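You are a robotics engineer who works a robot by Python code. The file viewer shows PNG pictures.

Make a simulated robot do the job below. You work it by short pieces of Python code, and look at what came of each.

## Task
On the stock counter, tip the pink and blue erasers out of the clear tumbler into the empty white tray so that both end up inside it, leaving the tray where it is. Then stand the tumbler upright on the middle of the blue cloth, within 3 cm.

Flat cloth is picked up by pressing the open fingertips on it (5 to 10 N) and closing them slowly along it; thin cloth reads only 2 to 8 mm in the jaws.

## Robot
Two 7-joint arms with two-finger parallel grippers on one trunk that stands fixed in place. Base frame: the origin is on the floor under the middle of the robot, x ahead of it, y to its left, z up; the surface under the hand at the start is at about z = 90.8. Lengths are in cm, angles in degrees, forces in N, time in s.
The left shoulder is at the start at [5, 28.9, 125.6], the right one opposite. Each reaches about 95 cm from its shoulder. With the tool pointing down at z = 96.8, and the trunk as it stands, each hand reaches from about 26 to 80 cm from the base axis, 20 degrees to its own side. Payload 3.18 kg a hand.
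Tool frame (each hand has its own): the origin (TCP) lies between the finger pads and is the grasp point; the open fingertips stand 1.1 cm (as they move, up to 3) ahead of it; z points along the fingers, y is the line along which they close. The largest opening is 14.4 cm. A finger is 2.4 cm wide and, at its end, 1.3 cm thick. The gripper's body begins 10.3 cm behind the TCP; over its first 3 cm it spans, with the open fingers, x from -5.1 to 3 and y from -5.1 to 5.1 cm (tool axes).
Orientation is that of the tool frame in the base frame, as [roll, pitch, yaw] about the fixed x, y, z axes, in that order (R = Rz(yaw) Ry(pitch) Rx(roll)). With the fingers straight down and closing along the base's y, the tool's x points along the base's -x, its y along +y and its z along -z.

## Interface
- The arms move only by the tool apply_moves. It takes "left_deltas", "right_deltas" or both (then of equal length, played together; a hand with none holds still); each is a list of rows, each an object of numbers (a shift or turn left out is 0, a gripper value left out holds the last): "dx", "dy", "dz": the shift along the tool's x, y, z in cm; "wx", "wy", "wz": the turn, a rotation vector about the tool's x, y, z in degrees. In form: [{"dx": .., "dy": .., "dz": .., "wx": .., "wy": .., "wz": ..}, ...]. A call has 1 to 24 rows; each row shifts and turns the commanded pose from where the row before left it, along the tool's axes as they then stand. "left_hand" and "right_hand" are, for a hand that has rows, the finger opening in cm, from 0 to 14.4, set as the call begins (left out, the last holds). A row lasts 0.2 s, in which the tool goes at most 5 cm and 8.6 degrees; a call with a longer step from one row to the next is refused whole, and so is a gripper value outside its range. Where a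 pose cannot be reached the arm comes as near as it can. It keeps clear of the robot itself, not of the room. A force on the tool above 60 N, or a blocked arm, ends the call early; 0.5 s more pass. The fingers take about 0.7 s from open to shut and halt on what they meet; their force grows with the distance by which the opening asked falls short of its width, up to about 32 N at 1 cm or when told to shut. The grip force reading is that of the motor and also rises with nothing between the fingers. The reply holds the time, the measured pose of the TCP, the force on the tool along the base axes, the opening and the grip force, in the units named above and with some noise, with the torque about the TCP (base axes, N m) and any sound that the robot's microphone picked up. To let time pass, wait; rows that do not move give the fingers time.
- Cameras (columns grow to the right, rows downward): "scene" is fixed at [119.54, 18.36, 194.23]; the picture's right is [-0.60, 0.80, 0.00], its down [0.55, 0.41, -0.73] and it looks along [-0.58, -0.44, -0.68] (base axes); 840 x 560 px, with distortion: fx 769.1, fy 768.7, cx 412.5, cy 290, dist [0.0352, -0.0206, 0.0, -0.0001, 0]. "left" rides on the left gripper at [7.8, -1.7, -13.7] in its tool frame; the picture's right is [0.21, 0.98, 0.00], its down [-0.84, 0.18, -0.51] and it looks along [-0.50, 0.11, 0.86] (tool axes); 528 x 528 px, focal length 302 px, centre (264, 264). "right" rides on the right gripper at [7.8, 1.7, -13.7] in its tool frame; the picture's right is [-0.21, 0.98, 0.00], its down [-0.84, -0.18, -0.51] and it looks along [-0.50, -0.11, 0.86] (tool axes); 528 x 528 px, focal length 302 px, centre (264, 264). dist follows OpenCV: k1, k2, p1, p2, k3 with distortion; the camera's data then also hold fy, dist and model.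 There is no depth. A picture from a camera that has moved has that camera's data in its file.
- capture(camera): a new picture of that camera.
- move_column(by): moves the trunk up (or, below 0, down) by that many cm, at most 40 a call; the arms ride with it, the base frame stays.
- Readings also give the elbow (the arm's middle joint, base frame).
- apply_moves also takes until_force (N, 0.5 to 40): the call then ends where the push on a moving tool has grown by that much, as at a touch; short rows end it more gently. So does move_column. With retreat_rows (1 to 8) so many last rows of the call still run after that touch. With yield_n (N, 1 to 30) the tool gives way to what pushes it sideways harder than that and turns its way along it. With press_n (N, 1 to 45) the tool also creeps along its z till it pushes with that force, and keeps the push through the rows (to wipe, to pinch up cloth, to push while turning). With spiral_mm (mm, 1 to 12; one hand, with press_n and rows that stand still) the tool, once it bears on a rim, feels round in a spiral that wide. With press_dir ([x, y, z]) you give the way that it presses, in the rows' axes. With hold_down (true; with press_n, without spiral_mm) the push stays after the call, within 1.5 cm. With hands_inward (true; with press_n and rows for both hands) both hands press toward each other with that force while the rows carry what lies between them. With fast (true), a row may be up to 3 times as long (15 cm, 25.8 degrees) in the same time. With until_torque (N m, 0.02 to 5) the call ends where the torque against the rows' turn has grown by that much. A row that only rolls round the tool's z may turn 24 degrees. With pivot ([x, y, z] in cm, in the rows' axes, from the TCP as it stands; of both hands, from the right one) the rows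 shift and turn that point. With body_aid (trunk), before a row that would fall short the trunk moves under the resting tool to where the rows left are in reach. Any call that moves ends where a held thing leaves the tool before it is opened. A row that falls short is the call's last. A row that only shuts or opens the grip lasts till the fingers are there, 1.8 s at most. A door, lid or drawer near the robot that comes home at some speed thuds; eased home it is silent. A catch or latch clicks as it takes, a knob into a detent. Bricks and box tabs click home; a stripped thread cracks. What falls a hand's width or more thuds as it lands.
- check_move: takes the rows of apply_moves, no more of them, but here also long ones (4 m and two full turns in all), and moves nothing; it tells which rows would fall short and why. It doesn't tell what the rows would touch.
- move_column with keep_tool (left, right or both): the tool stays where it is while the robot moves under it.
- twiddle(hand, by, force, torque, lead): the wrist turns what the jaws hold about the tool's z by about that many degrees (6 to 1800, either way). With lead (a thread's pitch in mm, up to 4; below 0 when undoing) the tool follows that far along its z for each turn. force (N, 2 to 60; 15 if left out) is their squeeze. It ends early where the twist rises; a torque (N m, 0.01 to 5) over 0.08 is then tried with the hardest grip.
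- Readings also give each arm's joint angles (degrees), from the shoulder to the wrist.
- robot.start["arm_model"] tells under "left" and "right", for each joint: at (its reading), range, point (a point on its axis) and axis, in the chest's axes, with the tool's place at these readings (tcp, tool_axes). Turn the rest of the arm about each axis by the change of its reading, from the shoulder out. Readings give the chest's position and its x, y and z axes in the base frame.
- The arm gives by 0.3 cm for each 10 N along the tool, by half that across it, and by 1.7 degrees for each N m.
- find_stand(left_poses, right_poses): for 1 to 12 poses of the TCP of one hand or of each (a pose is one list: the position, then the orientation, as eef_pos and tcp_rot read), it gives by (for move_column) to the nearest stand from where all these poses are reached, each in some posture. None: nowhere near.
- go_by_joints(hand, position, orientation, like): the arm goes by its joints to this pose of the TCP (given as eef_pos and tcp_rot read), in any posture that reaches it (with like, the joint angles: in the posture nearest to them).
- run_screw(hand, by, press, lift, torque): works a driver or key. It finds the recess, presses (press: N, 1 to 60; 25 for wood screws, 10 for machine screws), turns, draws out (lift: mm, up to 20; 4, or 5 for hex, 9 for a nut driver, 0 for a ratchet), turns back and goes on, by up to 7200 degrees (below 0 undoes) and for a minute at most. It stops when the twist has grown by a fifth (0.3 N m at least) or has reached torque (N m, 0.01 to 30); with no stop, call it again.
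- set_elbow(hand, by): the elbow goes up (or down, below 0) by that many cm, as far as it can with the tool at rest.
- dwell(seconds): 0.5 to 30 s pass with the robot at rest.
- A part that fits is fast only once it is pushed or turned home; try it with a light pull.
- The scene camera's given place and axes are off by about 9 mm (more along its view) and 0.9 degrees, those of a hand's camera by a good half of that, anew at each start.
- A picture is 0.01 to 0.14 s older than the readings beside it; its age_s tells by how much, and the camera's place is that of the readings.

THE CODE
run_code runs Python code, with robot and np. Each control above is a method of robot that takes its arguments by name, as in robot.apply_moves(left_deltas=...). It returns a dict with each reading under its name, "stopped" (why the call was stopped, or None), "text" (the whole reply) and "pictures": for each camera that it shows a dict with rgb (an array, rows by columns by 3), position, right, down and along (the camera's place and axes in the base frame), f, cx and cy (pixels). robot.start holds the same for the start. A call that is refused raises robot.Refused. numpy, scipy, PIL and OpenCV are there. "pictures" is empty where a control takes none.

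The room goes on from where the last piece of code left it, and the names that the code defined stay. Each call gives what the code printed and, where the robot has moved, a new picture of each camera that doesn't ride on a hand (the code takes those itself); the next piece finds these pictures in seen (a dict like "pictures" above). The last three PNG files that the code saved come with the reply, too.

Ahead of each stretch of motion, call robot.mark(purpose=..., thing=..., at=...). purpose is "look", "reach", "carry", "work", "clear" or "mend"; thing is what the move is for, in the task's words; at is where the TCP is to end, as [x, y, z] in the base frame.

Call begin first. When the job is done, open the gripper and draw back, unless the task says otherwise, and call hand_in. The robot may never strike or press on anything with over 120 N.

Request:
begin()

```text
The code runs in /workdir/runs/start0.
clock: 0.0
left_eef_pos: [41.82, -0.84, 122.08]
left_tcp_rot: [-179.9, 0.0, -179.8]
left_contact_force: [0.6, 0.0, 0.4]
left_moment: [-0.02, 0.02, 0.01]
left_finger_gap: 14.38
left_grasp_force: 0.1
left_joint angles: [116.8, 10.2, -86.0, 94.8, -102.6, 118.1, -132.7]
left_elbow: [37.45, 32.58, 142.3]
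right_eef_pos: [40.95, -49.37, 131.65]
right_tcp_rot: [-180.0, 0.0, 179.8]
right_contact_force: [-1.2, -0.1, 0.9]
right_moment: [-0.02, 0.01, 0.0]
right_finger_gap: 14.37
right_grasp_force: 0.1
right_joint angles: [-16.4, 116.8, 45.8, 95.3, -118.4, 146.4, 147.1]
right_elbow: [12.4, -60.25, 142.61]
trunk travel left (down, up): [-33.5, 3.4]
chest position: [3.05, -0.05, 125.59]
chest axes: [[1.0, -0.0002, 0.0002], [0.0002, 1.0, 0.0], [-0.0002, 0.0, 1.0]]
at 0 s; pictures: scene
```

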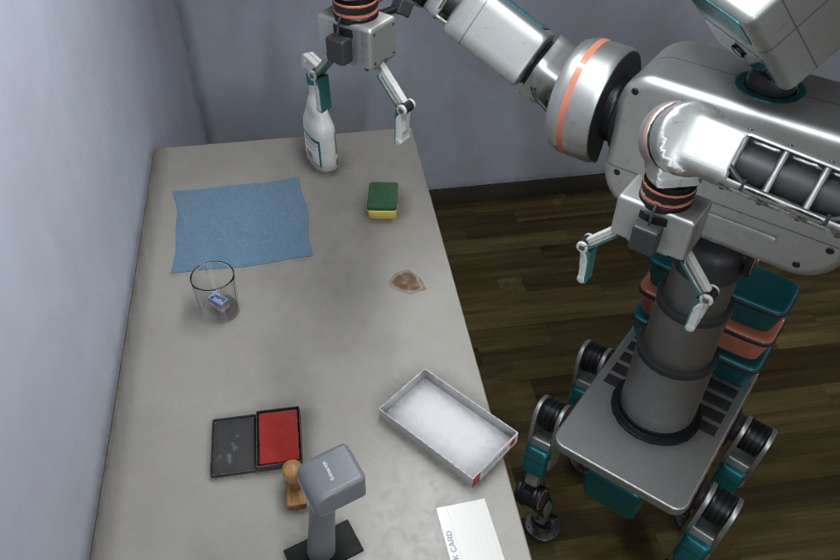

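```python
from PIL import Image
import cv2
print(robot.start.keys())
print(robot.start['arm_model'])
pics={}
for c in ['scene','left','right']:
    r=robot.capture(camera=c)
    p=r['pictures'][c]; pics[c]=p
    print(c,{k:v for k,v in p.items() if k!='rgb'})
    im=Image.fromarray(p['rgb'])
    im.resize((im.width*2,im.height*2),Image.LANCZOS).save(c+'.png')
```

```text
dict_keys(['stopped', 'text', 'clock', 'left_eef_pos', 'left_tcp_rot', 'left_contact_force', 'left_moment', 'left_finger_gap', 'left_grasp_force', 'left_joint angles', 'left_elbow', 'right_eef_pos', 'right_tcp_rot', 'right_contact_force', 'right_moment', 'right_finger_gap', 'right_grasp_force', 'right_joint angles', 'right_elbow', 'trunk travel left (down, up)', 'chest position', 'chest axes', 'pictures', 'arm_model'])
{'left': {'at': [116.82, 10.25, -86.04, 94.83, -102.57, 118.05, -132.74], 'range': [[-66.0, 170.0], [-23.0, 147.0], [-147.0, 147.0], [2.0, 144.0], [-164.0, 164.0], [-164.0, 164.0], [-172.0, 172.0]], 'point': [[2.0, 21.56, 0.0], [2.0, 28.86, 0.0], [11.59, 30.8, 4.85], [34.37, 32.26, 16.61], [37.7, 21.88, 19.14], [38.91, -0.81, 21.51], [38.91, -0.82, 16.01]], 'axis': [[0.0, -1.0, 0.0], [-0.4512, 0.0, 0.8924], [-0.8782, -0.1779, -0.444], [0.4611, -0.0679, -0.8848], [-0.0529, 0.9932, -0.1038], [0.6353, 0.5895, 0.4989], [0.0008, 0.0013, 1.0]], 'slides': [False, False, False, False, False, False, False], 'tcp': [38.89, -0.85, -3.59], 'tool_axes': [[-1.0, -0.0018, 0.0008], [-0.0018, 1.0, -0.0013], [-0.0008, -0.0013, -1.0]]}, 'right': {'at': [-16.39, 116.85, 45.79, 95.31, -118.41, 146.39, 147.12], 'range': [[-66.0, 170.0], [-23.0, 147.0], [-147.0, 147.0], [2.0, 144.0], [-164.0, 164.0], [-164.0, 164.0], [-172.0, 172.0]], 'point': [[2.0, -21.57, 0.0], [2.0, -28.86, 0.0], [3.39, -38.6, 4.73], [9.3,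 -60.33, 17.07], [18.91, -58.66, 22.57], [37.96, -49.4, 31.14], [37.97, -49.4, 25.64]], 'axis': [[0.0, -1.0, 0.0], [-0.9593, 0.0, 0.2822], [0.1275, -0.8922, 0.4332], [-0.5121, 0.3149, 0.7991], [0.834, 0.405, 0.3748], [0.4715, 0.7266, -0.4997], [0.0004, 0.0003, -1.0]], 'slides': [False, False, False, False, False, False, False], 'tcp': [37.97, -49.39, 6.04], 'tool_axes': [[-1.0, 0.0016, -0.0004], [0.0016, 1.0, 0.0003], [0.0004, 0.0003, -1.0]]}}
scene {'position': array([119.54,  18.36, 194.23]), 'right': array([-0.5996,  0.8003,  0.    ]), 'down': array([ 0.5481,  0.4107, -0.7286]), 'along': array([-0.5831, -0.4369, -0.6849]), 'f': 769.1, 'cx': 412.5, 'cy': 290.0, 'fy': 768.7, 'dist': array([ 0.0352, -0.0206,  0.    , -0.0001,  0.    ]), 'model': 'radial', 'age_s': 0.077}
left {'position': array([ 34.07,  -2.53, 135.84]), 'right': array([-0.2099,  0.9777, -0.0019]), 'down': array([0.8426, 0.1818, 0.5069]), 'along': array([ 0.496 ,  0.1047, -0.862 ]), 'f': 302.1, 'cx': 264.0, 'cy': 264.0, 'age_s': 0.097}
right {'position': array([ 33.12, -47.7 , 145.31]), 'right': array([ 2.100e-01,  9.777e-01, -9.000e-04]), 'down': array([ 0.8423, -0.1804,  0.5078]), 'along': array([ 0.4964, -0.1073, -0.8615]), 'f': 302.1, 'cx': 264.0, 'cy': 264.0, 'age_s': 0.081}
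at 0 s; pictures: scene.png, left.png, right.png
```

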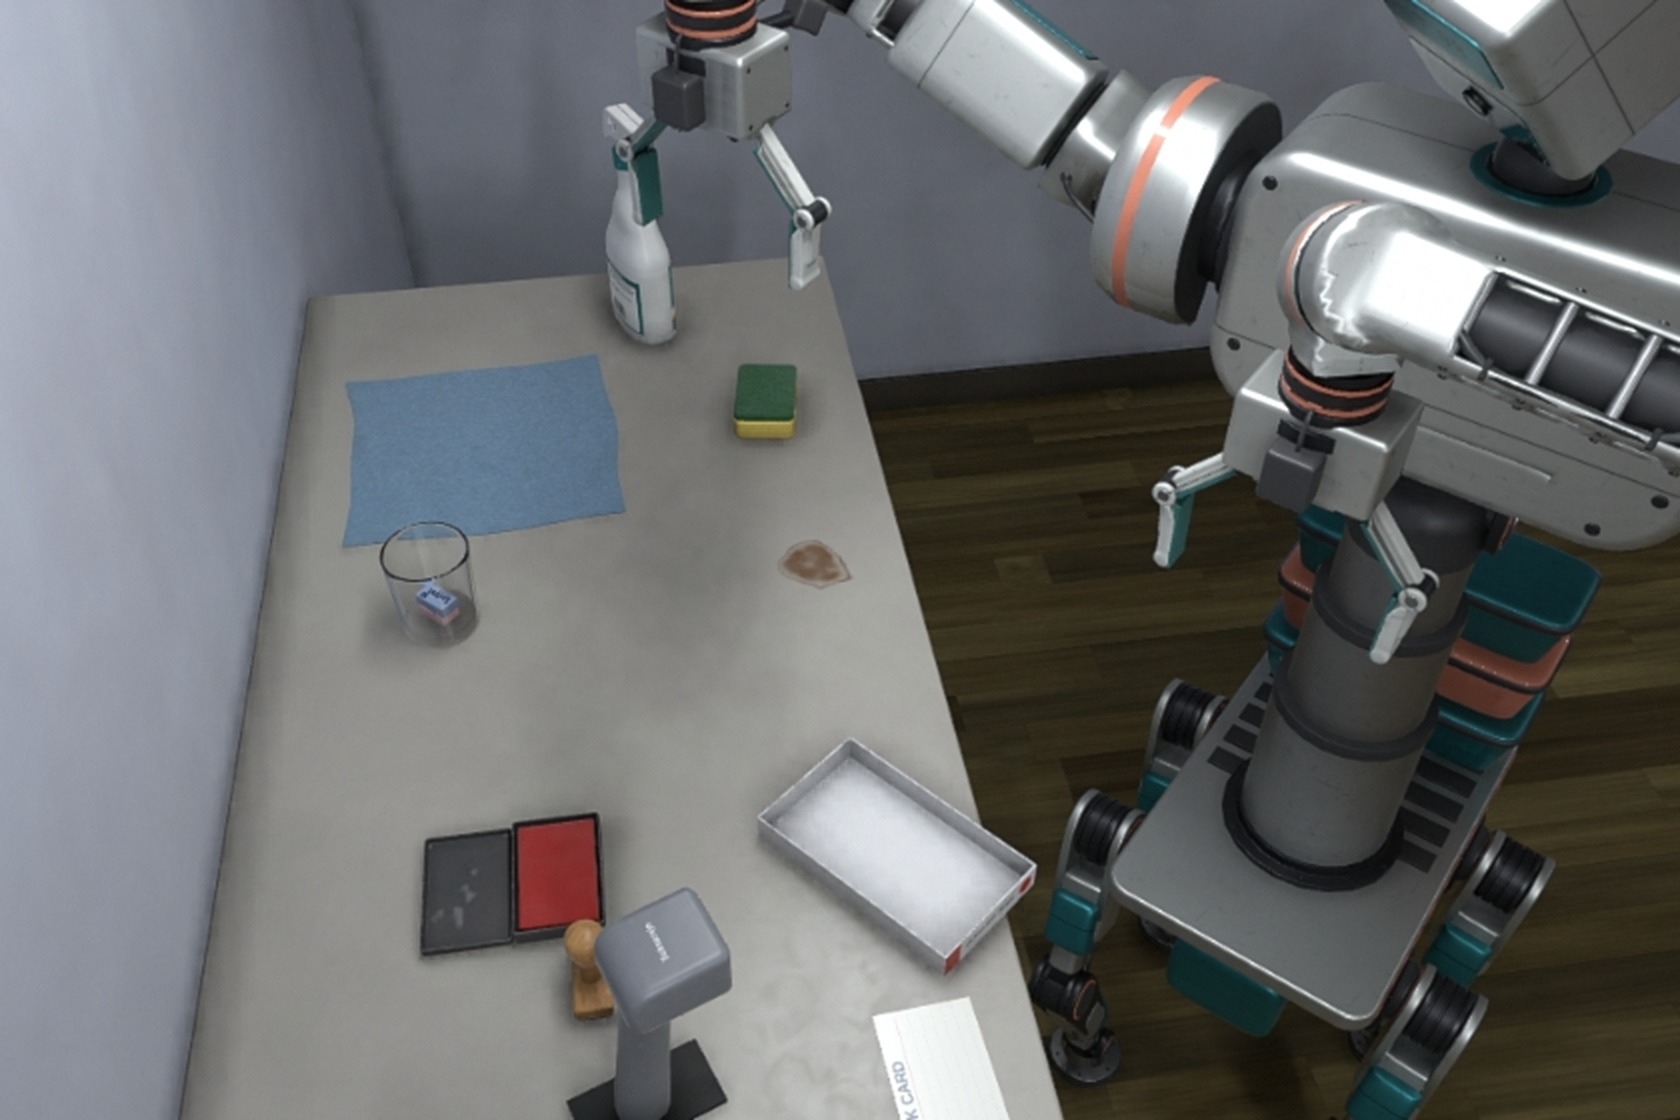

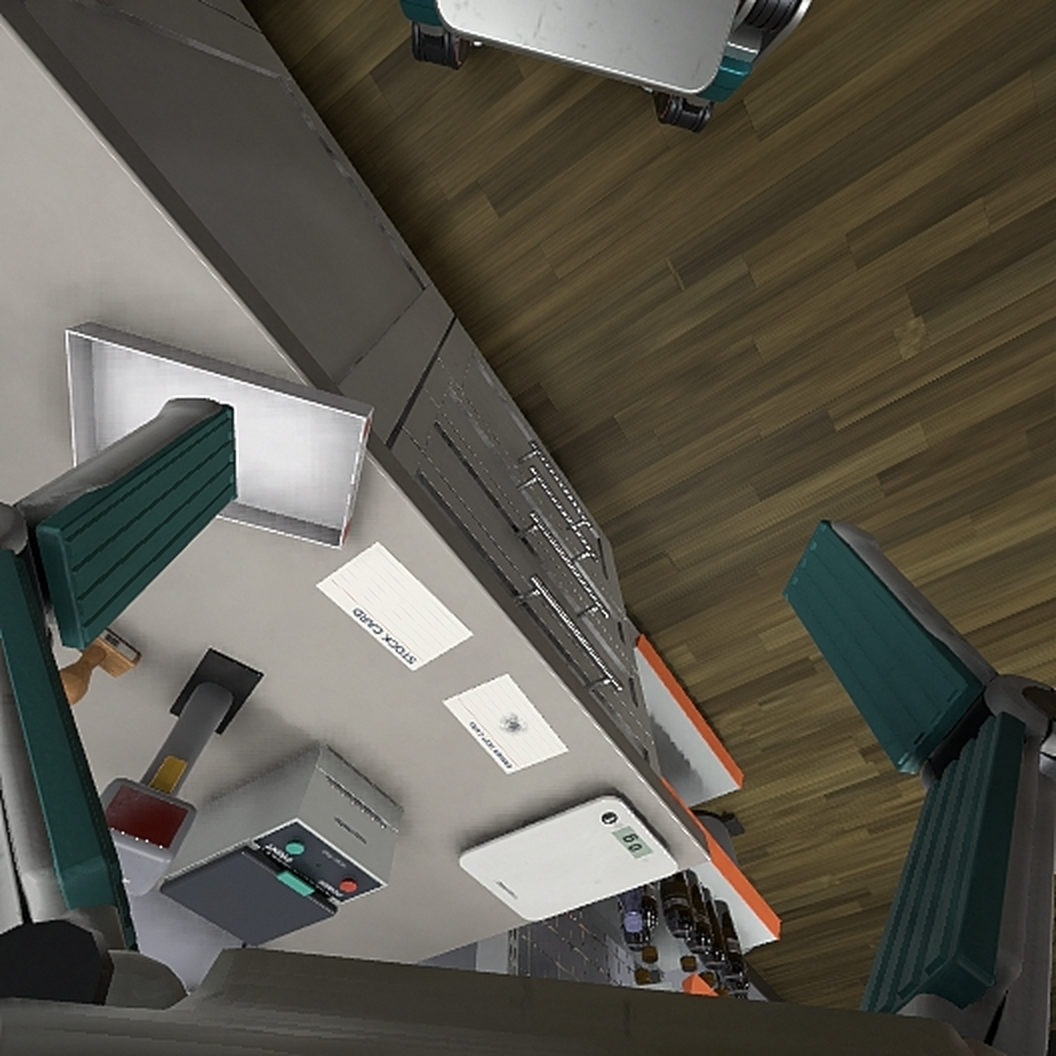

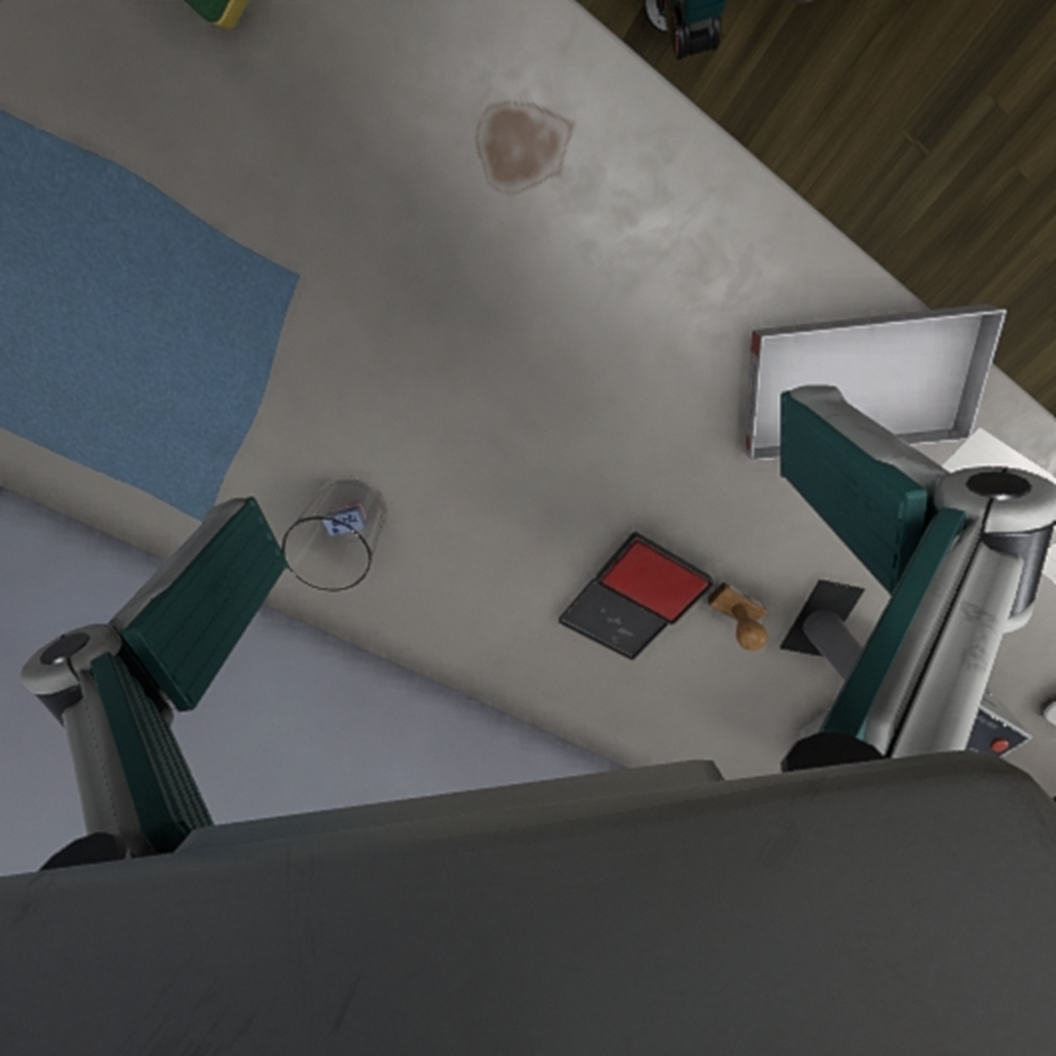

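```python
from scipy.spatial.transform import Rotation as Rot
np.set_printoptions(precision=2,suppress=True)
def ray(p,u,v):
    fx=p['f'];fy=p.get('fy',fx)
    if 'dist' in p:
        K=np.array([[fx,0,p['cx']],[0,fy,p['cy']],[0,0,1]])
        x,y=cv2.undistortPoints(np.array([[[u,v]]],float),K,np.array(p['dist']))[0,0]
    else: x,y=(u-p['cx'])/fx,(v-p['cy'])/fy
    d=x*p['right']+y*p['down']+p['along']
    return np.array(p['position']),d/np.linalg.norm(d)
def onz(p,u,v,z=90.8):
    o,d=ray(p,u,v); return o+d*(z-o[2])/d[2]
def proj(p,X):
    X=np.atleast_2d(X)-p['position']
    x=X@p['right']/(X@p['along']); y=X@p['down']/(X@p['along'])
    if 'dist' in p:
        k=p['dist']; r2=x*x+y*y; s=1+k[0]*r2+k[1]*r2*r2
        x,y=x*s+2*k[2]*x*y+k[3]*(r2+2*x*x), y*s+k[2]*(r2+2*y*y)+2*k[3]*x*y
    return np.c_[x*p['f']+p['cx'],y*p.get('fy',p['f'])+p['cy']]
def tri(obs):
    A=np.zeros((3,3));b=np.zeros(3);R=[ray(*o) for o in obs]
    for o,d in R:
        M=np.eye(3)-np.outer(d,d);A+=M;b+=M@o
    X=np.linalg.solve(A,b)
    return X,[round(float(np.linalg.norm(np.cross(X-o,d))),2) for o,d in R]
def crop(p,x0,y0,x1,y1,s,name,step=10,gain=1):
    from PIL import ImageDraw
    a=np.clip(p['rgb'][y0:y1,x0:x1].astype(float)*gain,0,255).astype('uint8')
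    im=Image.fromarray(a).resize(((x1-x0)*s,(y1-y0)*s),Image.BICUBIC)
    d=ImageDraw.Draw(im)
    for x in range((x0//step+1)*step,x1,step):
        X=(x-x0+.5)*s; d.line([(X,0),(X,8)],fill='yellow'); d.text((X+2,8),str(x),fill='yellow')
    for y in range((y0//step+1)*step,y1,step):
        Y=(y-y0+.5)*s; d.line([(0,Y),(8,Y)],fill='yellow'); d.text((10,Y-4),str(y),fill='yellow')
    im.save(name); return im
crop(pics['scene'],170,245,270,335,10,'a.png')
crop(pics['right'],125,225,215,310,10,'b.png',gain=1.5)
crop(pics['scene'],365,355,535,500,6,'c.png')
S,L,Rr=pics['scene'],pics['left'],pics['right']
for n,uv in dict(c1=(173,191),c2=(298.5,177.5),c3=(312,256),c4=(171,272.5),edge1=(411,129),edge2=(531,558),back1=(154,149),back2=(90,558),bottle=(325,163),sponge=(382,210),stain=(407,281)).items(): print(n,onz(S,*uv))
print(onz(Rr,149.5,137.5),onz(Rr,260,72))
```

```text
c1 [  37.8  -110.68   90.8 ]
c2 [ 16.82 -91.67  90.8 ]
c3 [ 35.71 -70.31  90.8 ]
c4 [ 56.42 -89.45  90.8 ]
edge1 [-15.75 -83.48  90.8 ]
edge2 [66.06 -0.57 90.8 ]
back1 [  29.1  -127.74   90.8 ]
back2 [103.6  -50.94  90.8 ]
bottle [  8.65 -90.73  90.8 ]
sponge [ 14.88 -68.47  90.8 ]
stain [ 30.05 -50.06  90.8 ]
[ 36.37 -68.12  90.8 ] [ 31.2  -47.96  90.8 ]
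at 0 s; pictures: a.png, b.png, c.png
```

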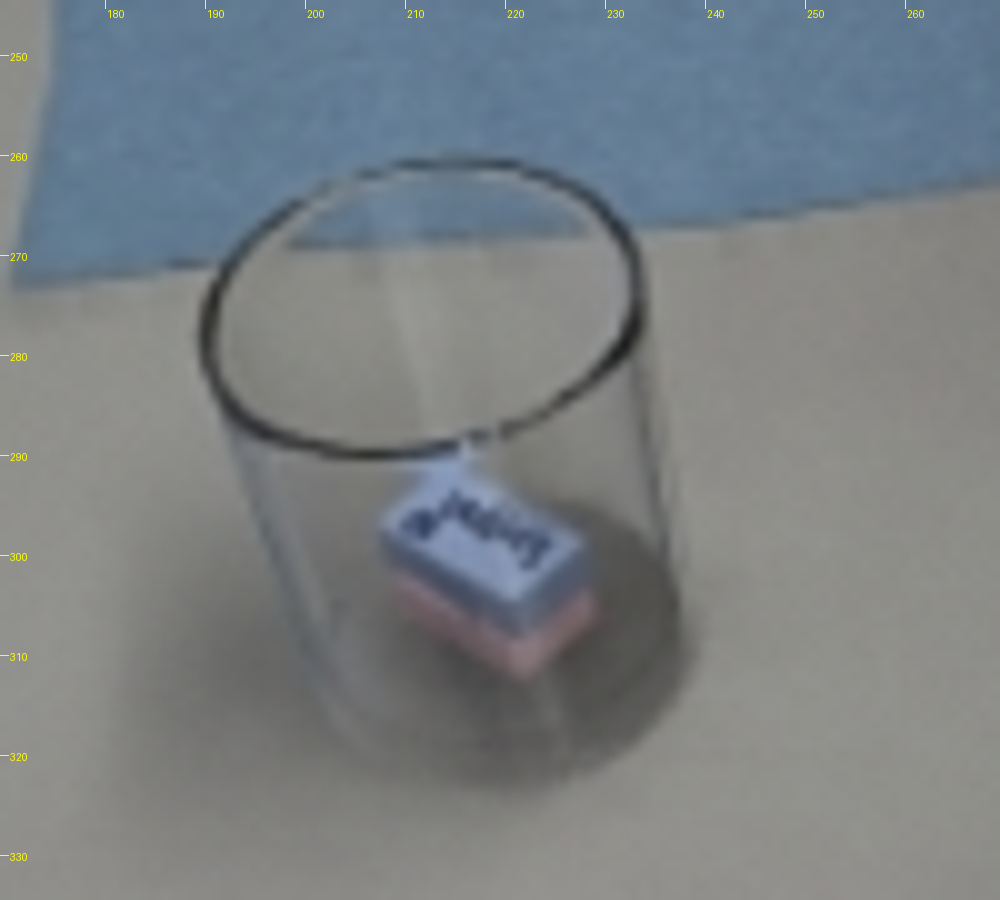

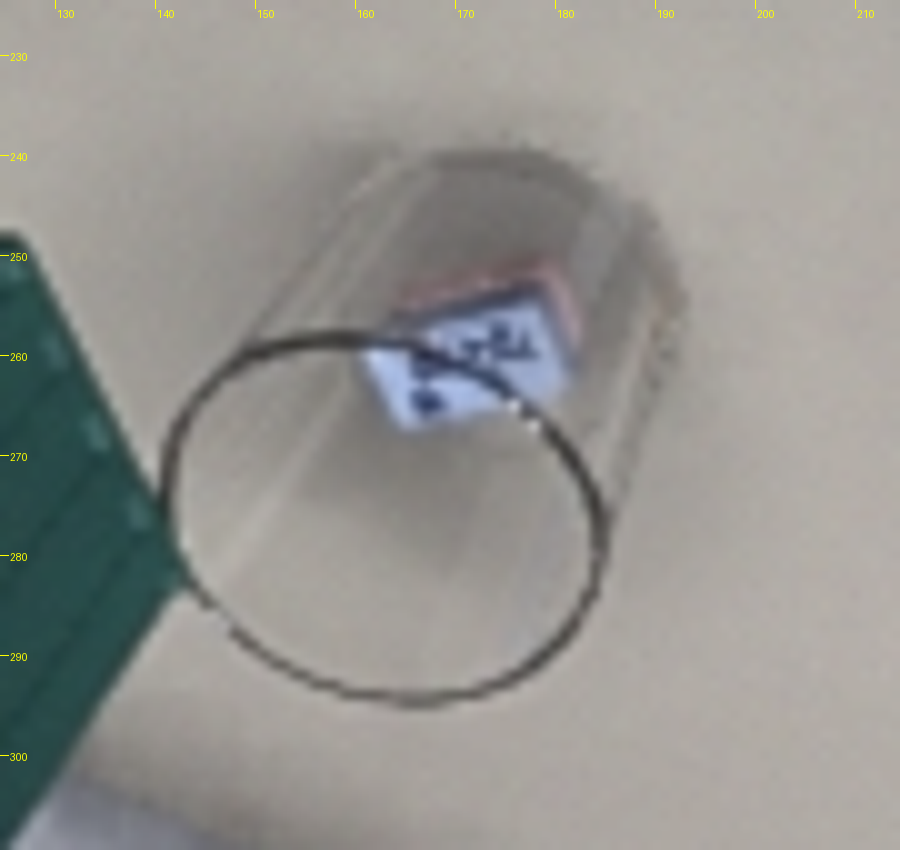

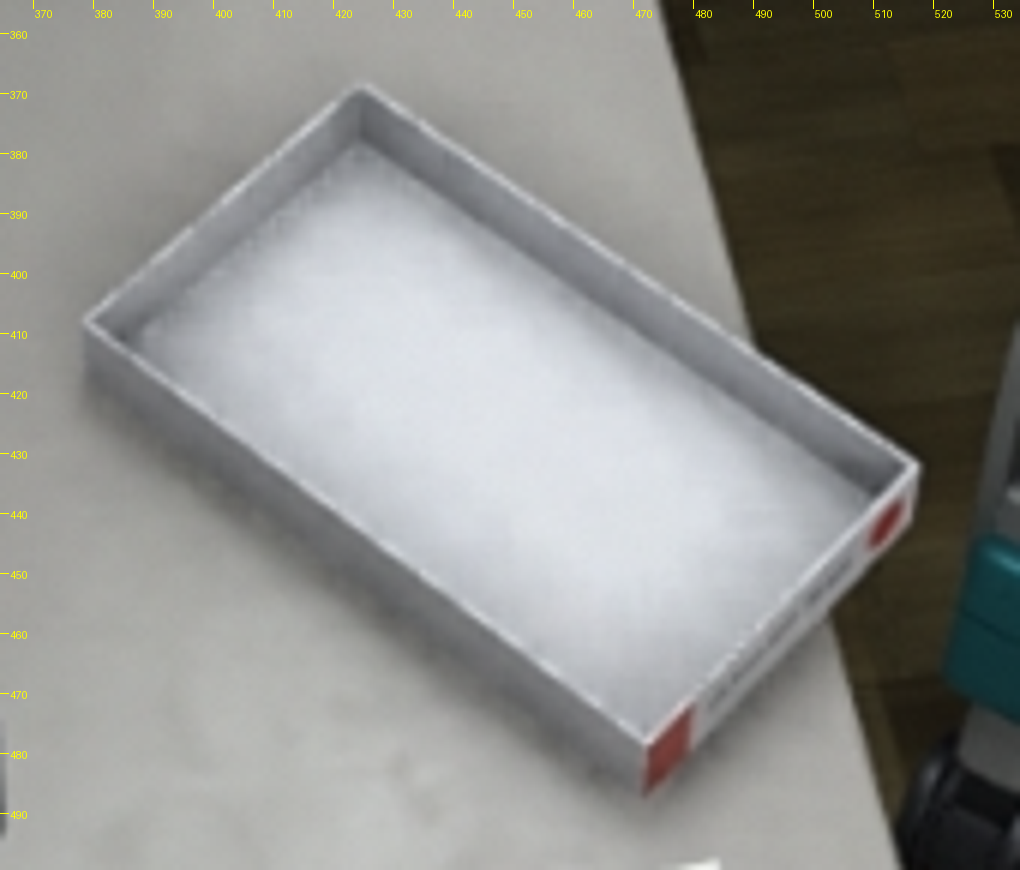

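```python
crop(Rr,270,140,520,340,5,'a.png',gain=1.4)
crop(L,20,150,250,350,5,'b.png')
crop(S,195,395,515,560,4,'c.png')
```

```text
at 0 s; pictures: a.png, b.png, c.png
```

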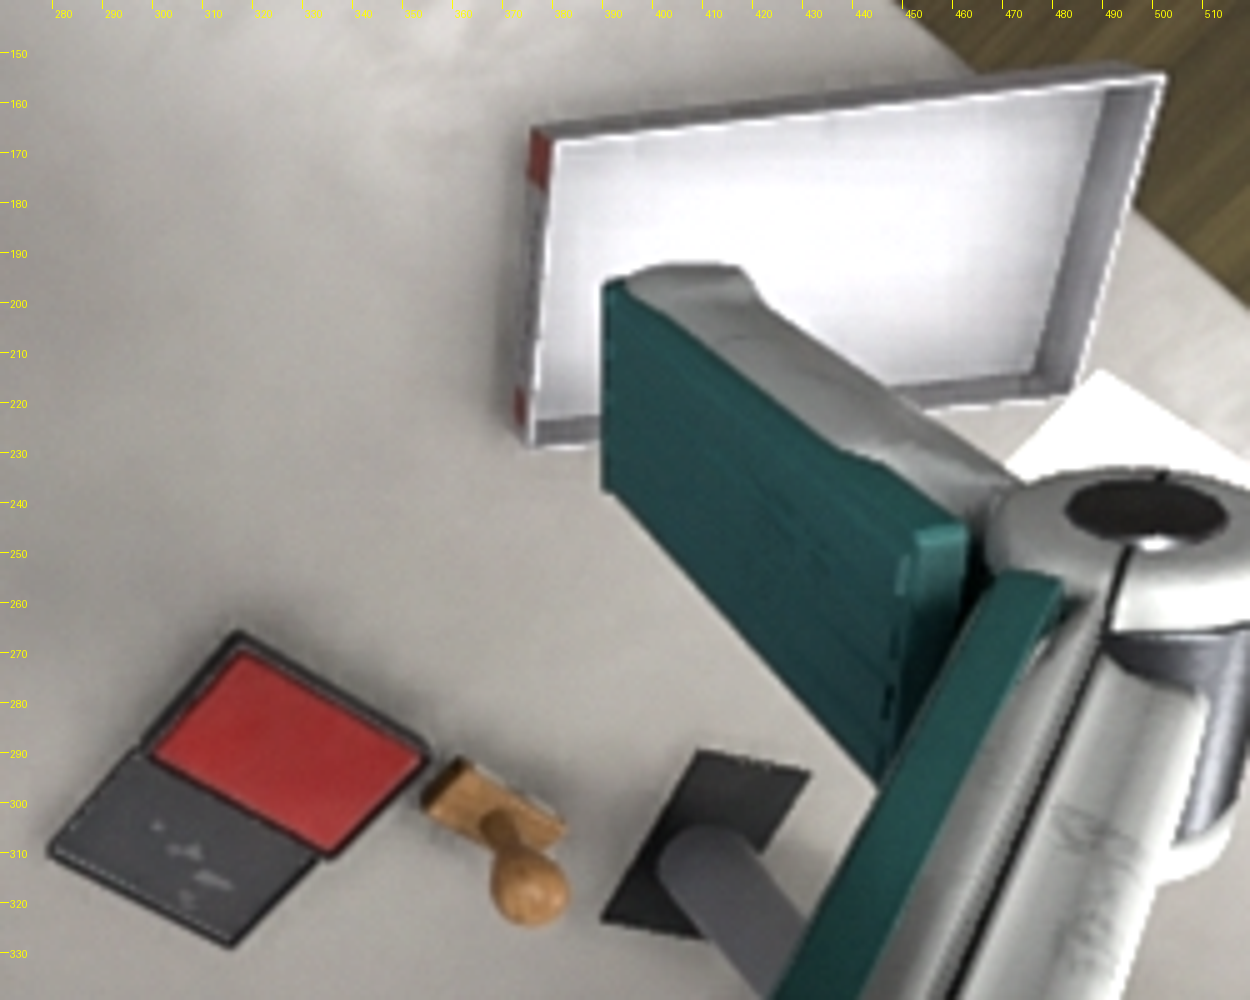

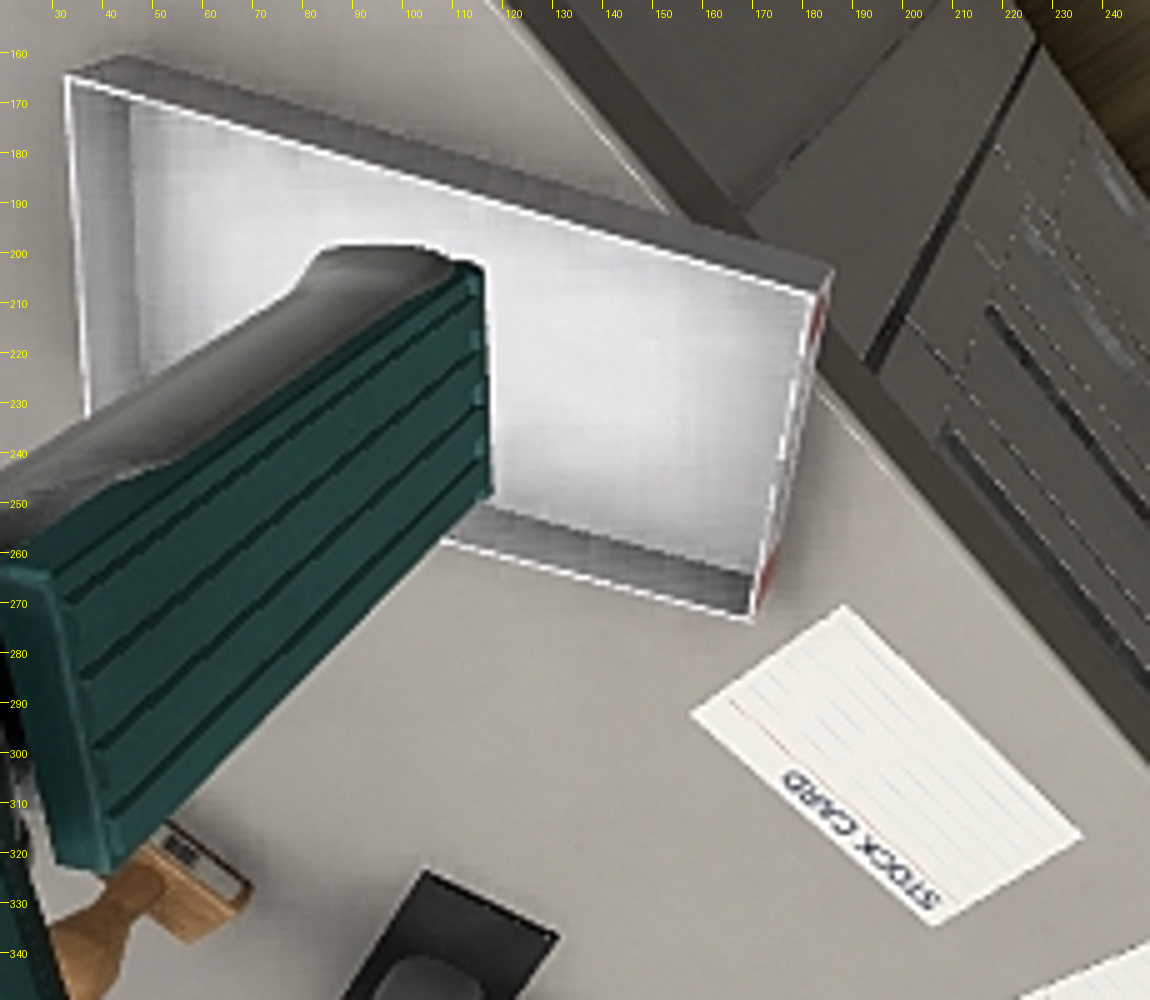

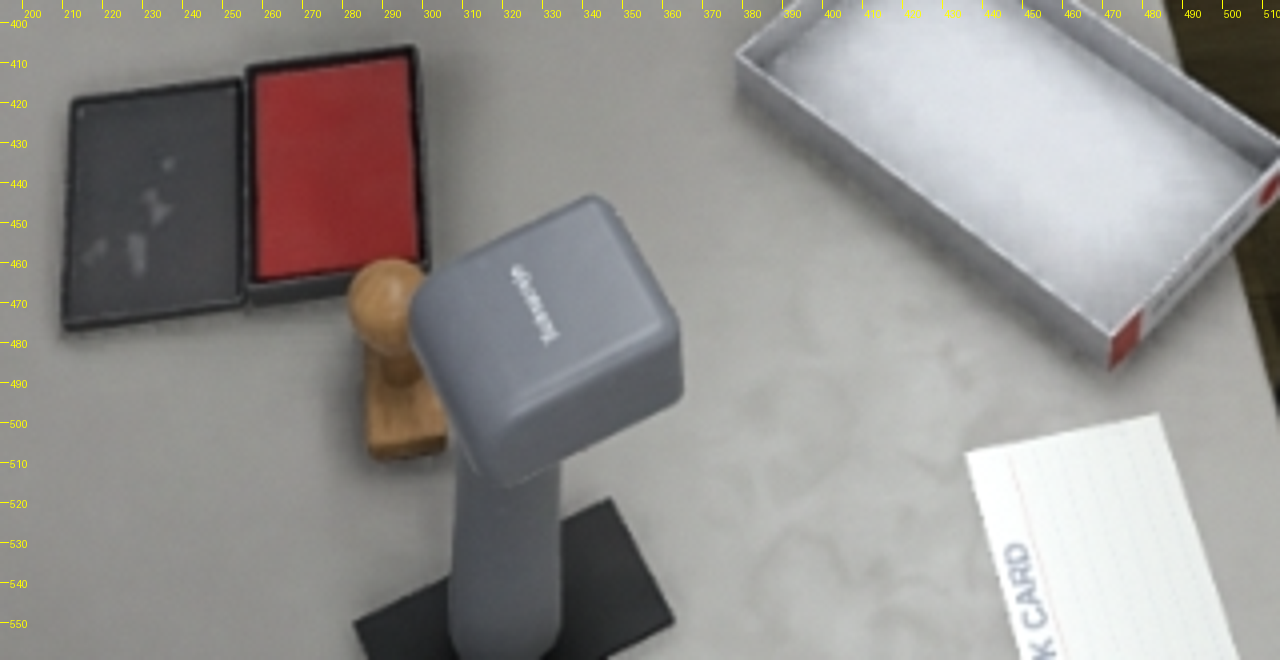

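```python
from scipy.optimize import least_squares
# pixel index coords -> note centre convention +0.5
def px(x0,y0,s,X,Y): return (x0+X/s, y0+Y/s)   # continuous coords (pixel edge at 0)
sA=lambda X,Y:px(365,355,6,X,Y); sB=lambda X,Y:px(195,395,4,X,Y); rA=lambda X,Y:px(270,140,5,X,Y); lA=lambda X,Y:px(20,150,5,X,Y)
sT=lambda X,Y:px(170,245,10,X,Y); rT=lambda X,Y:px(125,225,10,X,Y)
obs={
't1':dict(S=sA(361,85),R=rA(555,143),L=lA(67,77)),
't2':dict(S=sA(917,466),R=rA(1164,77),L=lA(815,297)),
't3':dict(S=sA(645,742),R=rA(1078,396),L=lA(751,620)),
't4':dict(S=sA(86,321),R=rA(531,446)),
'card1':dict(S=sB(1158,413),R=rA(1101,369),L=lA(844,604)),
'card2':dict(S=sB(965,453),L=lA(690,713)),
'sb1':dict(S=sB(610,497),R=rA(698,750),L=lA(426,871)),
'sb2':dict(S=sB(675,620),R=rA(811,773),L=lA(559,936)),
'sb3':dict(S=sB(353,623),R=rA(600,920)),
'red1':dict(S=sB(408,57),R=rA(243,652)),
'red2':dict(S=sB(255,73),R=rA(151,755)),
'red3':dict(S=sB(257,279),R=rA(326,852)),
'lid1':dict(S=sB(71,100),R=rA(48,853)),
'lid2':dict(S=sB(62,330),R=rA(232,948)),
'er1':dict(S=sT(587,542),R=rT(540,290)),
'er2':dict(S=sT(380,517),R=rT(403,432)),
'cl3':dict(S=(312.5,256),R=(150,137.5)),
'stain':dict(S=(426,289),R=(286.5,61)),
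}
cams={'S':S,'R':Rr,'L':L}
for k,o in obs.items(): print(k,*tri([(cams[c],*uv) for c,uv in o.items()]))
def adj(p,d):
    q=dict(p);R=Rot.from_rotvec(np.radians(d[3:6])).as_matrix()
    q['position']=p['position']+d[:3]
    for a in('right','down','along'):q[a]=R@p[a]
    return q
keys=list(obs)
X0=np.array([tri([(cams[c],*uv) for c,uv in obs[k].items()])[0] for k in keys])
def res(x):
    cs={c:adj(cams[c],x[6*i:6*i+6]) for i,c in enumerate('SRL')}
    X=x[18:].reshape(-1,3);r=[]
    for k,P in zip(keys,X):
        for c,uv in obs[k].items(): r+=list((proj(cs[c],P)[0]-uv)/0.5)
        if k in('card1','card2','stain','cl3'): r.append((P[2]-90.85)/0.15)
    r+=list(x[:3]/.6)+list(x[3:6]/.55)+list(x[6:9]/.3)+list(x[9:12]/.35)+list(x[12:15]/.3)+list(x[15:18]/.35)
    return np.array(r)
sol=least_squares(res,np.r_[np.zeros(18),X0.ravel()])
print(sol.cost,sol.x[:18].reshape(3,6))
P=dict(zip(keys,sol.x[18:].reshape(-1,3)))
for k in P:print(k,P[k])
S2,R2,L2=[adj(cams[c],sol.x[6*i:6*i+6]) for i,c in enumerate('SRL')]
rimS=[sT(*a) for a in [(207,340),(230,265),(300,203),(400,166),(470,162),(560,183),(620,235),(638,295),(620,350),(560,403),(440,447),(370,455),(280,440),(225,400)]]
rimR=[rT(*a) for a in [(167,490),(185,415),(250,355),(340,339),(430,353),(500,392),(570,455),(601,540),(580,620),(520,678),(420,702),(320,685),(240,637),(185,570)]]
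def rr(x):
    r=[]
    for p,pts in((S2,rimS),(R2,rimR)):
        for uv in pts: r.append(np.linalg.norm(onz(p,*uv,x[2])[:2]-x[:2])-x[3])
    return r
f=least_squares(rr,[57,-70,100,3.7]);print('rim',f.x,np.std(f.fun))
print('base pts',[np.linalg.norm(onz(R2,*rT(*a))[:2]-f.x[:2]).round(2) for a in [(480,143),(600,175),(685,290),(400,152)]],[np.linalg.norm(onz(S2,*sT(*a))[:2]-f.x[:2]).round(2) for a in [(500,790),(695,650),(380,765),(620,755)]])
cl=np.array([onz(S2,*uv,90.9) for uv in [(173,191),(298.5,177.5),(312.5,256),(171,273.5)]]);print(cl,cl.mean(0))
for n,uv in dict(edge1=(411,129),edge2=(531,558),back1=(154,149),back2=(90,558),bottle=(325,163),sponge=(382,210)).items(): print(n,onz(S2,*uv))
```

```text
t1 [ 49.12 -31.32  94.3 ] [0.43, 0.43, 0.55]
t2 [ 51.1  -11.63  94.27] [0.64, 0.46, 0.9]
t3 [ 62.36 -12.69  94.38] [0.61, 0.63, 0.91]
t4 [ 59.93 -32.6   94.08] [0.38, 0.38]
card1 [ 62.74 -10.22  91.9 ] [0.56, 0.64, 0.94]
card2 [ 68.71 -14.82  92.64] [0.53, 0.53]
sb1 [ 77.79 -24.52  91.97] [0.45, 0.8, 0.95]
sb2 [ 80.08 -19.58  91.99] [0.4, 0.81, 0.96]
sb3 [ 86.54 -29.14  91.39] [0.25, 0.25]
red1 [ 67.47 -43.97  92.78] [0.4, 0.4]
red2 [ 71.83 -48.44  92.75] [0.4, 0.4]
red3 [ 78.79 -41.5   92.54] [0.28, 0.28]
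lid1 [ 76.93 -53.9   91.91] [0.5, 0.5]
lid2 [ 84.54 -46.33  91.62] [0.35, 0.35]
er1 [ 57.22 -70.21  94.56] [0.75, 0.75]
er2 [ 59.35 -73.6   94.98] [0.57, 0.57]
cl3 [ 36.66 -68.21  92.21] [0.73, 0.73]
stain [ 31.02 -44.21  92.69] [0.4, 0.4]
18.08009074821801 [[ 0.31  0.4   0.78  0.45 -0.38 -0.43]
 [-0.04  0.07  0.27  0.17  0.02  0.21]
 [-0.04 -0.17 -0.92  0.32  0.56 -0.15]]
t1 [ 48.89 -30.65  93.35]
t2 [ 50.94 -10.82  93.37]
t3 [ 62.28 -11.96  93.45]
t4 [ 60.21 -31.66  93.22]
card1 [62.69 -9.46 90.9 ]
card2 [ 68.42 -14.41  90.86]
sb1 [ 77.79 -23.96  90.9 ]
sb2 [ 80.13 -18.98  90.92]
sb3 [ 87.05 -28.23  90.86]
red1 [ 67.78 -43.2   92.03]
red2 [ 72.15 -47.71  92.07]
red3 [ 79.19 -40.69  91.94]
lid1 [ 77.26 -53.24  91.31]
lid2 [ 84.95 -45.59  91.07]
er1 [ 57.3  -69.66  93.85]
er2 [ 59.43 -73.02  94.35]
cl3 [ 36.42 -67.87  90.87]
stain [ 30.58 -43.52  90.89]
rim [ 58.48 -71.47  99.82   3.89] 0.0516113065675903
base pts [np.float64(3.31), np.float64(3.44), np.float64(3.65), np.float64(3.55)] [np.float64(3.58), np.float64(3.55), np.float64(3.42), np.float64(3.7)]
[[  38.5  -107.78   90.9 ]
 [  17.83  -88.78   90.9 ]
 [  36.43  -67.9    90.9 ]
 [  57.15  -86.93   90.9 ]] [ 37.48 -87.84  90.9 ]
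edge1 [-14.35 -80.37  90.8 ]
edge2 [66.77  1.01 90.8 ]
back1 [  29.82 -124.5    90.8 ]
back2 [104.05 -49.68  90.8 ]
bottle [  9.68 -87.84  90.8 ]
sponge [ 15.81 -65.97  90.8 ]
at 0 s; pictures: none, as the robot has not moved
```

```python
from scipy.spatial.transform import Slerp
def Rz(a): return Rot.from_euler('z',a,degrees=True).as_matrix()
def side(head,pitch,roll=0):
    h,p=np.radians([head,pitch])
    z=np.array([np.cos(h)*np.cos(p),np.sin(h)*np.cos(p),-np.sin(p)])
    x=np.array([np.cos(h)*np.sin(p),np.sin(h)*np.sin(p),np.cos(p)])
    return np.c_[x,np.cross(z,x),z]@Rz(roll)
def pose(r,h='right'): return np.array(r[h+'_eef_pos'],float),Rot.from_euler('xyz',r[h+'_tcp_rot'],degrees=True).as_matrix()
def rows(p0,poses):
    out=[];p,R=p0
    for q,Q in poses:
        d=R.T@(q-p);w=np.degrees(Rot.from_matrix(R.T@Q).as_rotvec())
        out.append(dict(zip(['dx','dy','dz','wx','wy','wz'],map(float,np.r_[d,w]))));p,R=q,Q
    return out
cur=pose(robot.start)
T=np.array([58.5,-71.5,96.0])
phi=20
Rg=side(-38,phi)
u_t=Rg.T@np.array([0,0,1.])
for name,head,sgn,Pp in(('out',25,1,[56,-14,101]),('in',-25,-1,[55,-28,101])):
    Pp=np.array(Pp,float)
    ps=[(T-11*Rg[:,2],Rg),(T,Rg),(T+[0,0,8],Rg),(Pp+[0,0,2],side(head,phi))]+[(Pp,side(head,12,sgn*a)) for a in (50,100,130,150)]+[(Pp+[0,0,5],side(head,phi,sgn*70)),(np.array([55,-50,105.]),side(-20,phi)),(np.array([37.5,-87.8,96.2]),side(-60,phi))]
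    u=ps[7][1]@u_t;print(name,u,np.degrees(np.arccos(u[2])),np.degrees(np.arctan2(u[1],u[0])))
    r=robot.check_move(right_deltas=rows(cur,ps));print(r)
```

```text
out [-0.26 -0.64 -0.72] 136.46088424311273 -111.99408647750876
{'stopped': None, 'text': 'right hand would fall short: row 1, 2, 3, 4, 5, 6, 7, 8, 9, 10, 11 (row 1: joint 2, 5 at its end (1 is at the shoulder); short by 7.9 cm and 32.0 degrees; another posture of the arm reaches the last pose; with body_aid the robot looks for a place from which the rows are in reach)', 'right hand would fall short': 'row 1, 2, 3, 4, 5, 6, 7, 8, 9, 10, 11 (row 1: joint 2, 5 at its end (1 is at the shoulder); short by 7.9 cm and 32.0 degrees; another posture of the arm reaches the last pose; with body_aid the robot looks for a place from which the rows are in reach)', 'pictures': {}}
in [-0.26  0.64 -0.72] 136.46088424311273 111.99408647750876
{'stopped': None, 'text': 'right hand would fall short: row 1, 2, 3, 4, 5, 6, 7, 8, 9, 10, 11 (row 1: joint 2, 5 at its end (1 is at the shoulder); short by 7.9 cm and 32.0 degrees; another posture of the arm reaches the last pose; with body_aid the robot looks for a place from which the rows are in reach)', 'right hand would fall short': 'row 1, 2, 3, 4, 5, 6, 7, 8, 9, 10, 11 (row 1: joint 2, 5 at its end (1 is at the shoulder); short by 7.9 cm and 32.0 degrees; another posture of the arm reaches the last pose; with body_aid the robot looks for a place from which the rows are in reach)', 'pictures': {}}
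at 0 s; pictures: scene
```

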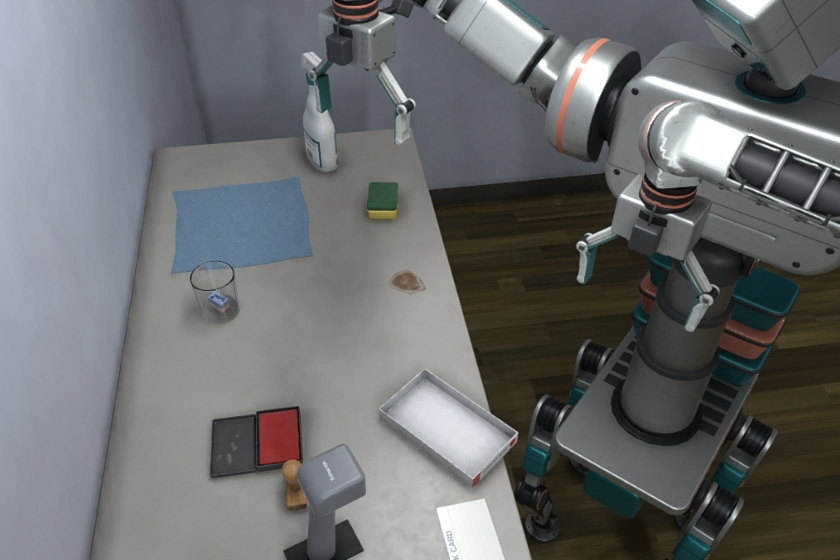

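```python
AM=robot.start['arm_model']['right']
q_at=np.array(AM['at']);rng=np.array(AM['range']);PT=np.array(AM['point']);AX=np.array(AM['axis']);AX/=np.linalg.norm(AX,axis=1)[:,None]
chest=np.array(robot.start['chest position'])
TA=np.array(AM['tool_axes']).T
Ks=[np.array([[0,-a[2],a[1]],[a[2],0,-a[0]],[-a[1],a[0],0]]) for a in AX]
def fk(q,dz=0):
    R=np.eye(3);t=chest+[0,0,dz];pts=[];axs=[]
    for i in range(7):
        pts.append(R@PT[i]+t);axs.append(R@AX[i])
        a=np.radians(q[i]-q_at[i]);Ri=np.eye(3)+np.sin(a)*Ks[i]+(1-np.cos(a))*Ks[i]@Ks[i]
        t=t+R@(PT[i]-Ri@PT[i]);R=R@Ri
    return R@AM['tcp']+t,R@TA,np.array(pts),np.array(axs)
def ik(p,R,q0,dz=0,it=60,clip=True):
    q=np.array(q0,float)
    for _ in range(it):
        x,Q,pts,axs=fk(q,dz)
        e=np.r_[p-x,20*Rot.from_matrix(R@Q.T).as_rotvec()]
        if np.linalg.norm(e)<.01:break
        J=np.r_[np.cross(axs,x-pts).T,20*axs.T]
        d=np.degrees(J.T@np.linalg.solve(J@J.T+1*np.eye(6),e));d*=min(1,20/abs(d).max())
        q=q+d
        if clip:q=np.clip(q,rng[:,0],rng[:,1])
    return q,np.linalg.norm(e)
def sols(p,R,dz=0,n=60):
    rs=np.random.RandomState(0);o=[]
    for _ in range(n):
        q,e=ik(p,R,rs.uniform(rng[:,0],rng[:,1]),dz)
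        if e<.05 and all(abs(q-a).max()>15 for a in o):o.append(q)
    return sorted(o,key=lambda q:(q[5]>0,q[1]))
for n,(p,R) in dict(pre=(T-11*Rg[:,2],Rg),grasp=(T,Rg),outp=(np.array([56,-14,101.]),side(25,12,150)),inp=(np.array([55,-28,101.]),side(-25,12,-150)),place=(np.array([37.5,-87.8,96.2]),side(-60,phi))).items():
    print(n)
    for q in sols(p,R): print('  ',q.round(0),fk(q)[2][3].round(0))
```

```text
pre
   [ 70. -23. 103. 124.  29. -78. 114.] [ 38. -18. 113.]
   [ 38. -21.  72. 124.  27. -73. 148.] [ 28. -19.  99.]
   [ 84. -18. 116. 124.  30. -81.  99.] [ 40. -20. 121.]
   [ 19. -12.  54. 124.  24. -71. 172.] [ 19. -24.  92.]
   [   9.   -3.   44.  124.   22.  -70. -172.] [ 13. -29.  90.]
   [116.  11. 146. 124.  27. -86.  52.] [ 38. -38. 139.]
   [  -5.   16.   31.  124.   18.  -69. -142.] [  5. -41.  91.]
   [ -14.   32.   23.  124.   16.  -71. -120.] [  1. -49.  96.]
   [-23.  50.  17. 124.  14. -73. -96.] [ -1. -57. 104.]
   [-35.  71.  14. 124.  14. -76. -68.] [  1. -64. 115.]
   [-58.  84.  29. 124.  15. -79. -51.] [  5. -65. 122.]
   [ 45.  93. -78. 124.  15. -79. -44.] [  6. -65. 125.]
   [ 28.  93. -61. 124.  16. -80. -43.] [  7. -65. 126.]
   [  4.  94. -39. 124.  16. -80. -41.] [  7. -65. 126.]
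   [ 117.   95. -147.  124.   15.  -79.  -50.] [  5. -65. 123.]
   [-38. 120. -15. 124.  19. -84.  -9.] [ 18. -61. 137.]
   [ 13.  -6.  47. 124. 164.  70. -37.] [ 15. -27.  91.]
   [ -3.  12.  33. 124. 160.  69.  -6.] [  6. -38.  90.]
   [-17.  38.  21. 124. 156.  71.  29.] [ -0. -52.  98.]
   [-45.  80.  18. 124. 151.  78.  79.] [  3. -65. 120.]
   [-66.  85.  35. 124. 150.  79.  86.] [  5. -65. 123.]
   [ 30.  93. -64. 124. 150.  80.  91.] [  7. -65. 125.]
   [ 117.   95. -147.  124.  151.   79.   85.] [  5. -65. 123.]
   [-44. 133. -18. 124. 152.  85. 137.] [ 24. -56. 141.]
grasp
   [ 61. -13.  92. 101.  23. -61. 119.] [ 37. -24. 108.]
   [ 41. -10.  70. 101.  21. -59. 145.] [ 30. -25.  99.]
   [ 80.  -9. 113. 101.  23. -64.  94.] [ 41. -26. 118.]
   [ 24.  -0.  51. 101.  18. -57. 172.] [ 22. -31.  93.]
   [  16.    7.   41.  101.   17.  -56. -172.] [ 17. -36.  92.]
   [108.  15. 147. 101.  21. -68.  47.] [ 39. -40. 134.]
   [   6.   21.   28.  101.   14.  -56. -148.] [ 11. -43.  93.]
   [   0.   33.   19.  101.   12.  -56. -129.] [  8. -50.  96.]
   [ -5.  57.   1. 101.  10. -59. -93.] [  6. -59. 106.]
   [ -1.  71. -16. 101.  10. -61. -73.] [  8. -63. 113.]
   [ 108.   78. -147.  101.   12.  -65.  -38.] [ 15. -64. 126.]
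   [ 14.  79. -38. 101.  10. -62. -61.] [ 10. -64. 117.]
   [ 49.  82. -79. 101.  11. -63. -52.] [ 11. -65. 121.]
   [-66. 105.  25. 101.  12. -65. -34.] [ 16. -64. 127.]
   [ -3.  43.  12. 101. 160.  57.  36.] [  7. -54.  99.]
   [ 104.   79. -141.  101.  157.   64.  105.] [ 14. -64. 125.]
   [ 29.  81. -56. 101. 157.  63.  90.] [ 10. -64. 119.]
   [-66. 105.  25. 101. 157.  65. 111.] [ 16. -64. 127.]
   [-57. 127.  -5. 101. 158.  67. 139.] [ 25. -58. 135.]
outp
   [ -6. -23.   4. 131.  47. -72. -55.] [  5. -15.  92.]
   [ -6.  -4.  -6. 131.  39. -61. -37.] [  5. -26.  89.]
   [ -3.  10. -14. 131.  31. -55. -20.] [  6. -34.  89.]
   [  8.  34. -33. 131.  11. -51.  19.] [ 12. -48.  95.]
   [ 23.  46. -52. 131.   1. -54.  45.] [ 17. -54. 102.]
   [  75.   52. -112.  131.   -8.  -69.   93.] [ 29. -56. 118.]
   [ 38.  52. -70. 131.  -4. -58.  62.] [ 21. -56. 107.]
   [  24.   47.  -53.  131.  152.   54. -163.] [ 18. -54. 102.]
   [  74.   52. -110.  131.  135.   69. -126.] [ 29. -56. 118.]
   [  43.   53.  -76.  131.  143.   59. -145.] [ 22. -56. 108.]
inp
   [-10. -23.  -9. 129. -37. -51.  64.] [  2. -14.  92.]
   [ -4.  -0. -21. 129. -31. -75.  90.] [  5. -28.  89.]
   [  87.   34. -125.  129.   72. -158. -134.] [ 36. -47. 122.]
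   [  24.   34.  -56.  129.    3. -121.  144.] [ 19. -47.  97.]
   [  69.   41. -105.  129.   53. -154. -156.] [ 32. -50. 114.]
   [  45.   41.  -79.  129.   26. -139.  172.] [ 26. -51. 105.]
   [  57.   42.  -92.  129.   40. -147. -172.] [ 29. -51. 110.]
   [  -9.  -17.  -12.  129.  113.   57. -140.] [  3. -18.  91.]
   [  -1.    7.  -26.  129.  105.   84. -129.] [  7. -32.  89.]
   [  16.   29.  -46.  129.  101.  112. -122.] [ 16. -44.  94.]
   [  72.   40. -108.  129.  103.  155. -106.] [ 33. -50. 115.]
   [  50.   42.  -85.  129.  100.  143. -113.] [ 28. -51. 107.]
place
   [ 37.   4.  83. 103.  22. -60. 151.] [ 27. -35.  97.]
   [ 59.   5. 101. 103.  24. -63. 123.] [ 35. -35. 106.]
   [  11.   12.   63.  103.   18.  -57. -172.] [ 13. -39.  91.]
   [ 79.  12. 117. 103.  24. -67.  95.] [ 39. -39. 118.]
   [  -6.   22.   52.  103.   15.  -57. -145.] [  4. -45.  93.]
   [ 97.  23. 129. 103.  23. -69.  71.] [ 38. -45. 127.]
   [ -17.   31.   45.  103.   13.  -57. -127.] [ -1. -49.  96.]
   [123.  45. 142. 103.  19. -71.  33.] [ 27. -56. 137.]
   [-41.  52.  37. 103.  10. -60. -86.] [ -7. -59. 108.]
   [-60.  65.  39. 103.  10. -63. -64.] [ -6. -63. 117.]
   [170.  73. 131. 103.  14. -68. -12.] [  9. -64. 134.]
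   [ 46. 102. -91. 103.  12. -66. -30.] [  2. -65. 129.]
   [ 21. 103. -71. 103.  12. -67. -24.] [  4. -65. 131.]
   [  0. 105. -56. 103.  13. -68. -16.] [  7. -65. 133.]
   [ 112.  111. -138.  103.   10.  -63.  -57.] [ -5. -64. 119.]
   [-58. 136. -39. 103.  19. -71.  35.] [ 27. -56. 136.]
   [ -8.  24.  50. 103. 164.  57.   9.] [  2. -46.  93.]
   [-18.  32.  44. 103. 162.  57.  25.] [ -2. -50.  97.]
   [-29.  42.  39. 103. 160.  58.  44.] [ -5. -55. 102.]
   [124.  47. 142. 103. 160.  70. 172.] [ 26. -57. 137.]
   [-66.  68.  41. 103. 156.  63.  87.] [ -5. -63. 119.]
   [164.  71. 134. 103. 156.  68. 134.] [ 10. -64. 134.]
   [ 19. 103. -70. 103. 156.  67. 120.] [  4. -65. 131.]
   [ 108.  110. -136.  103.  156.   64.   91.] [ -4. -64. 120.]
   [-55. 133. -38. 103. 160.  70. 171.] [ 26. -57. 137.]
at 0 s; pictures: none, as the robot has not moved
```

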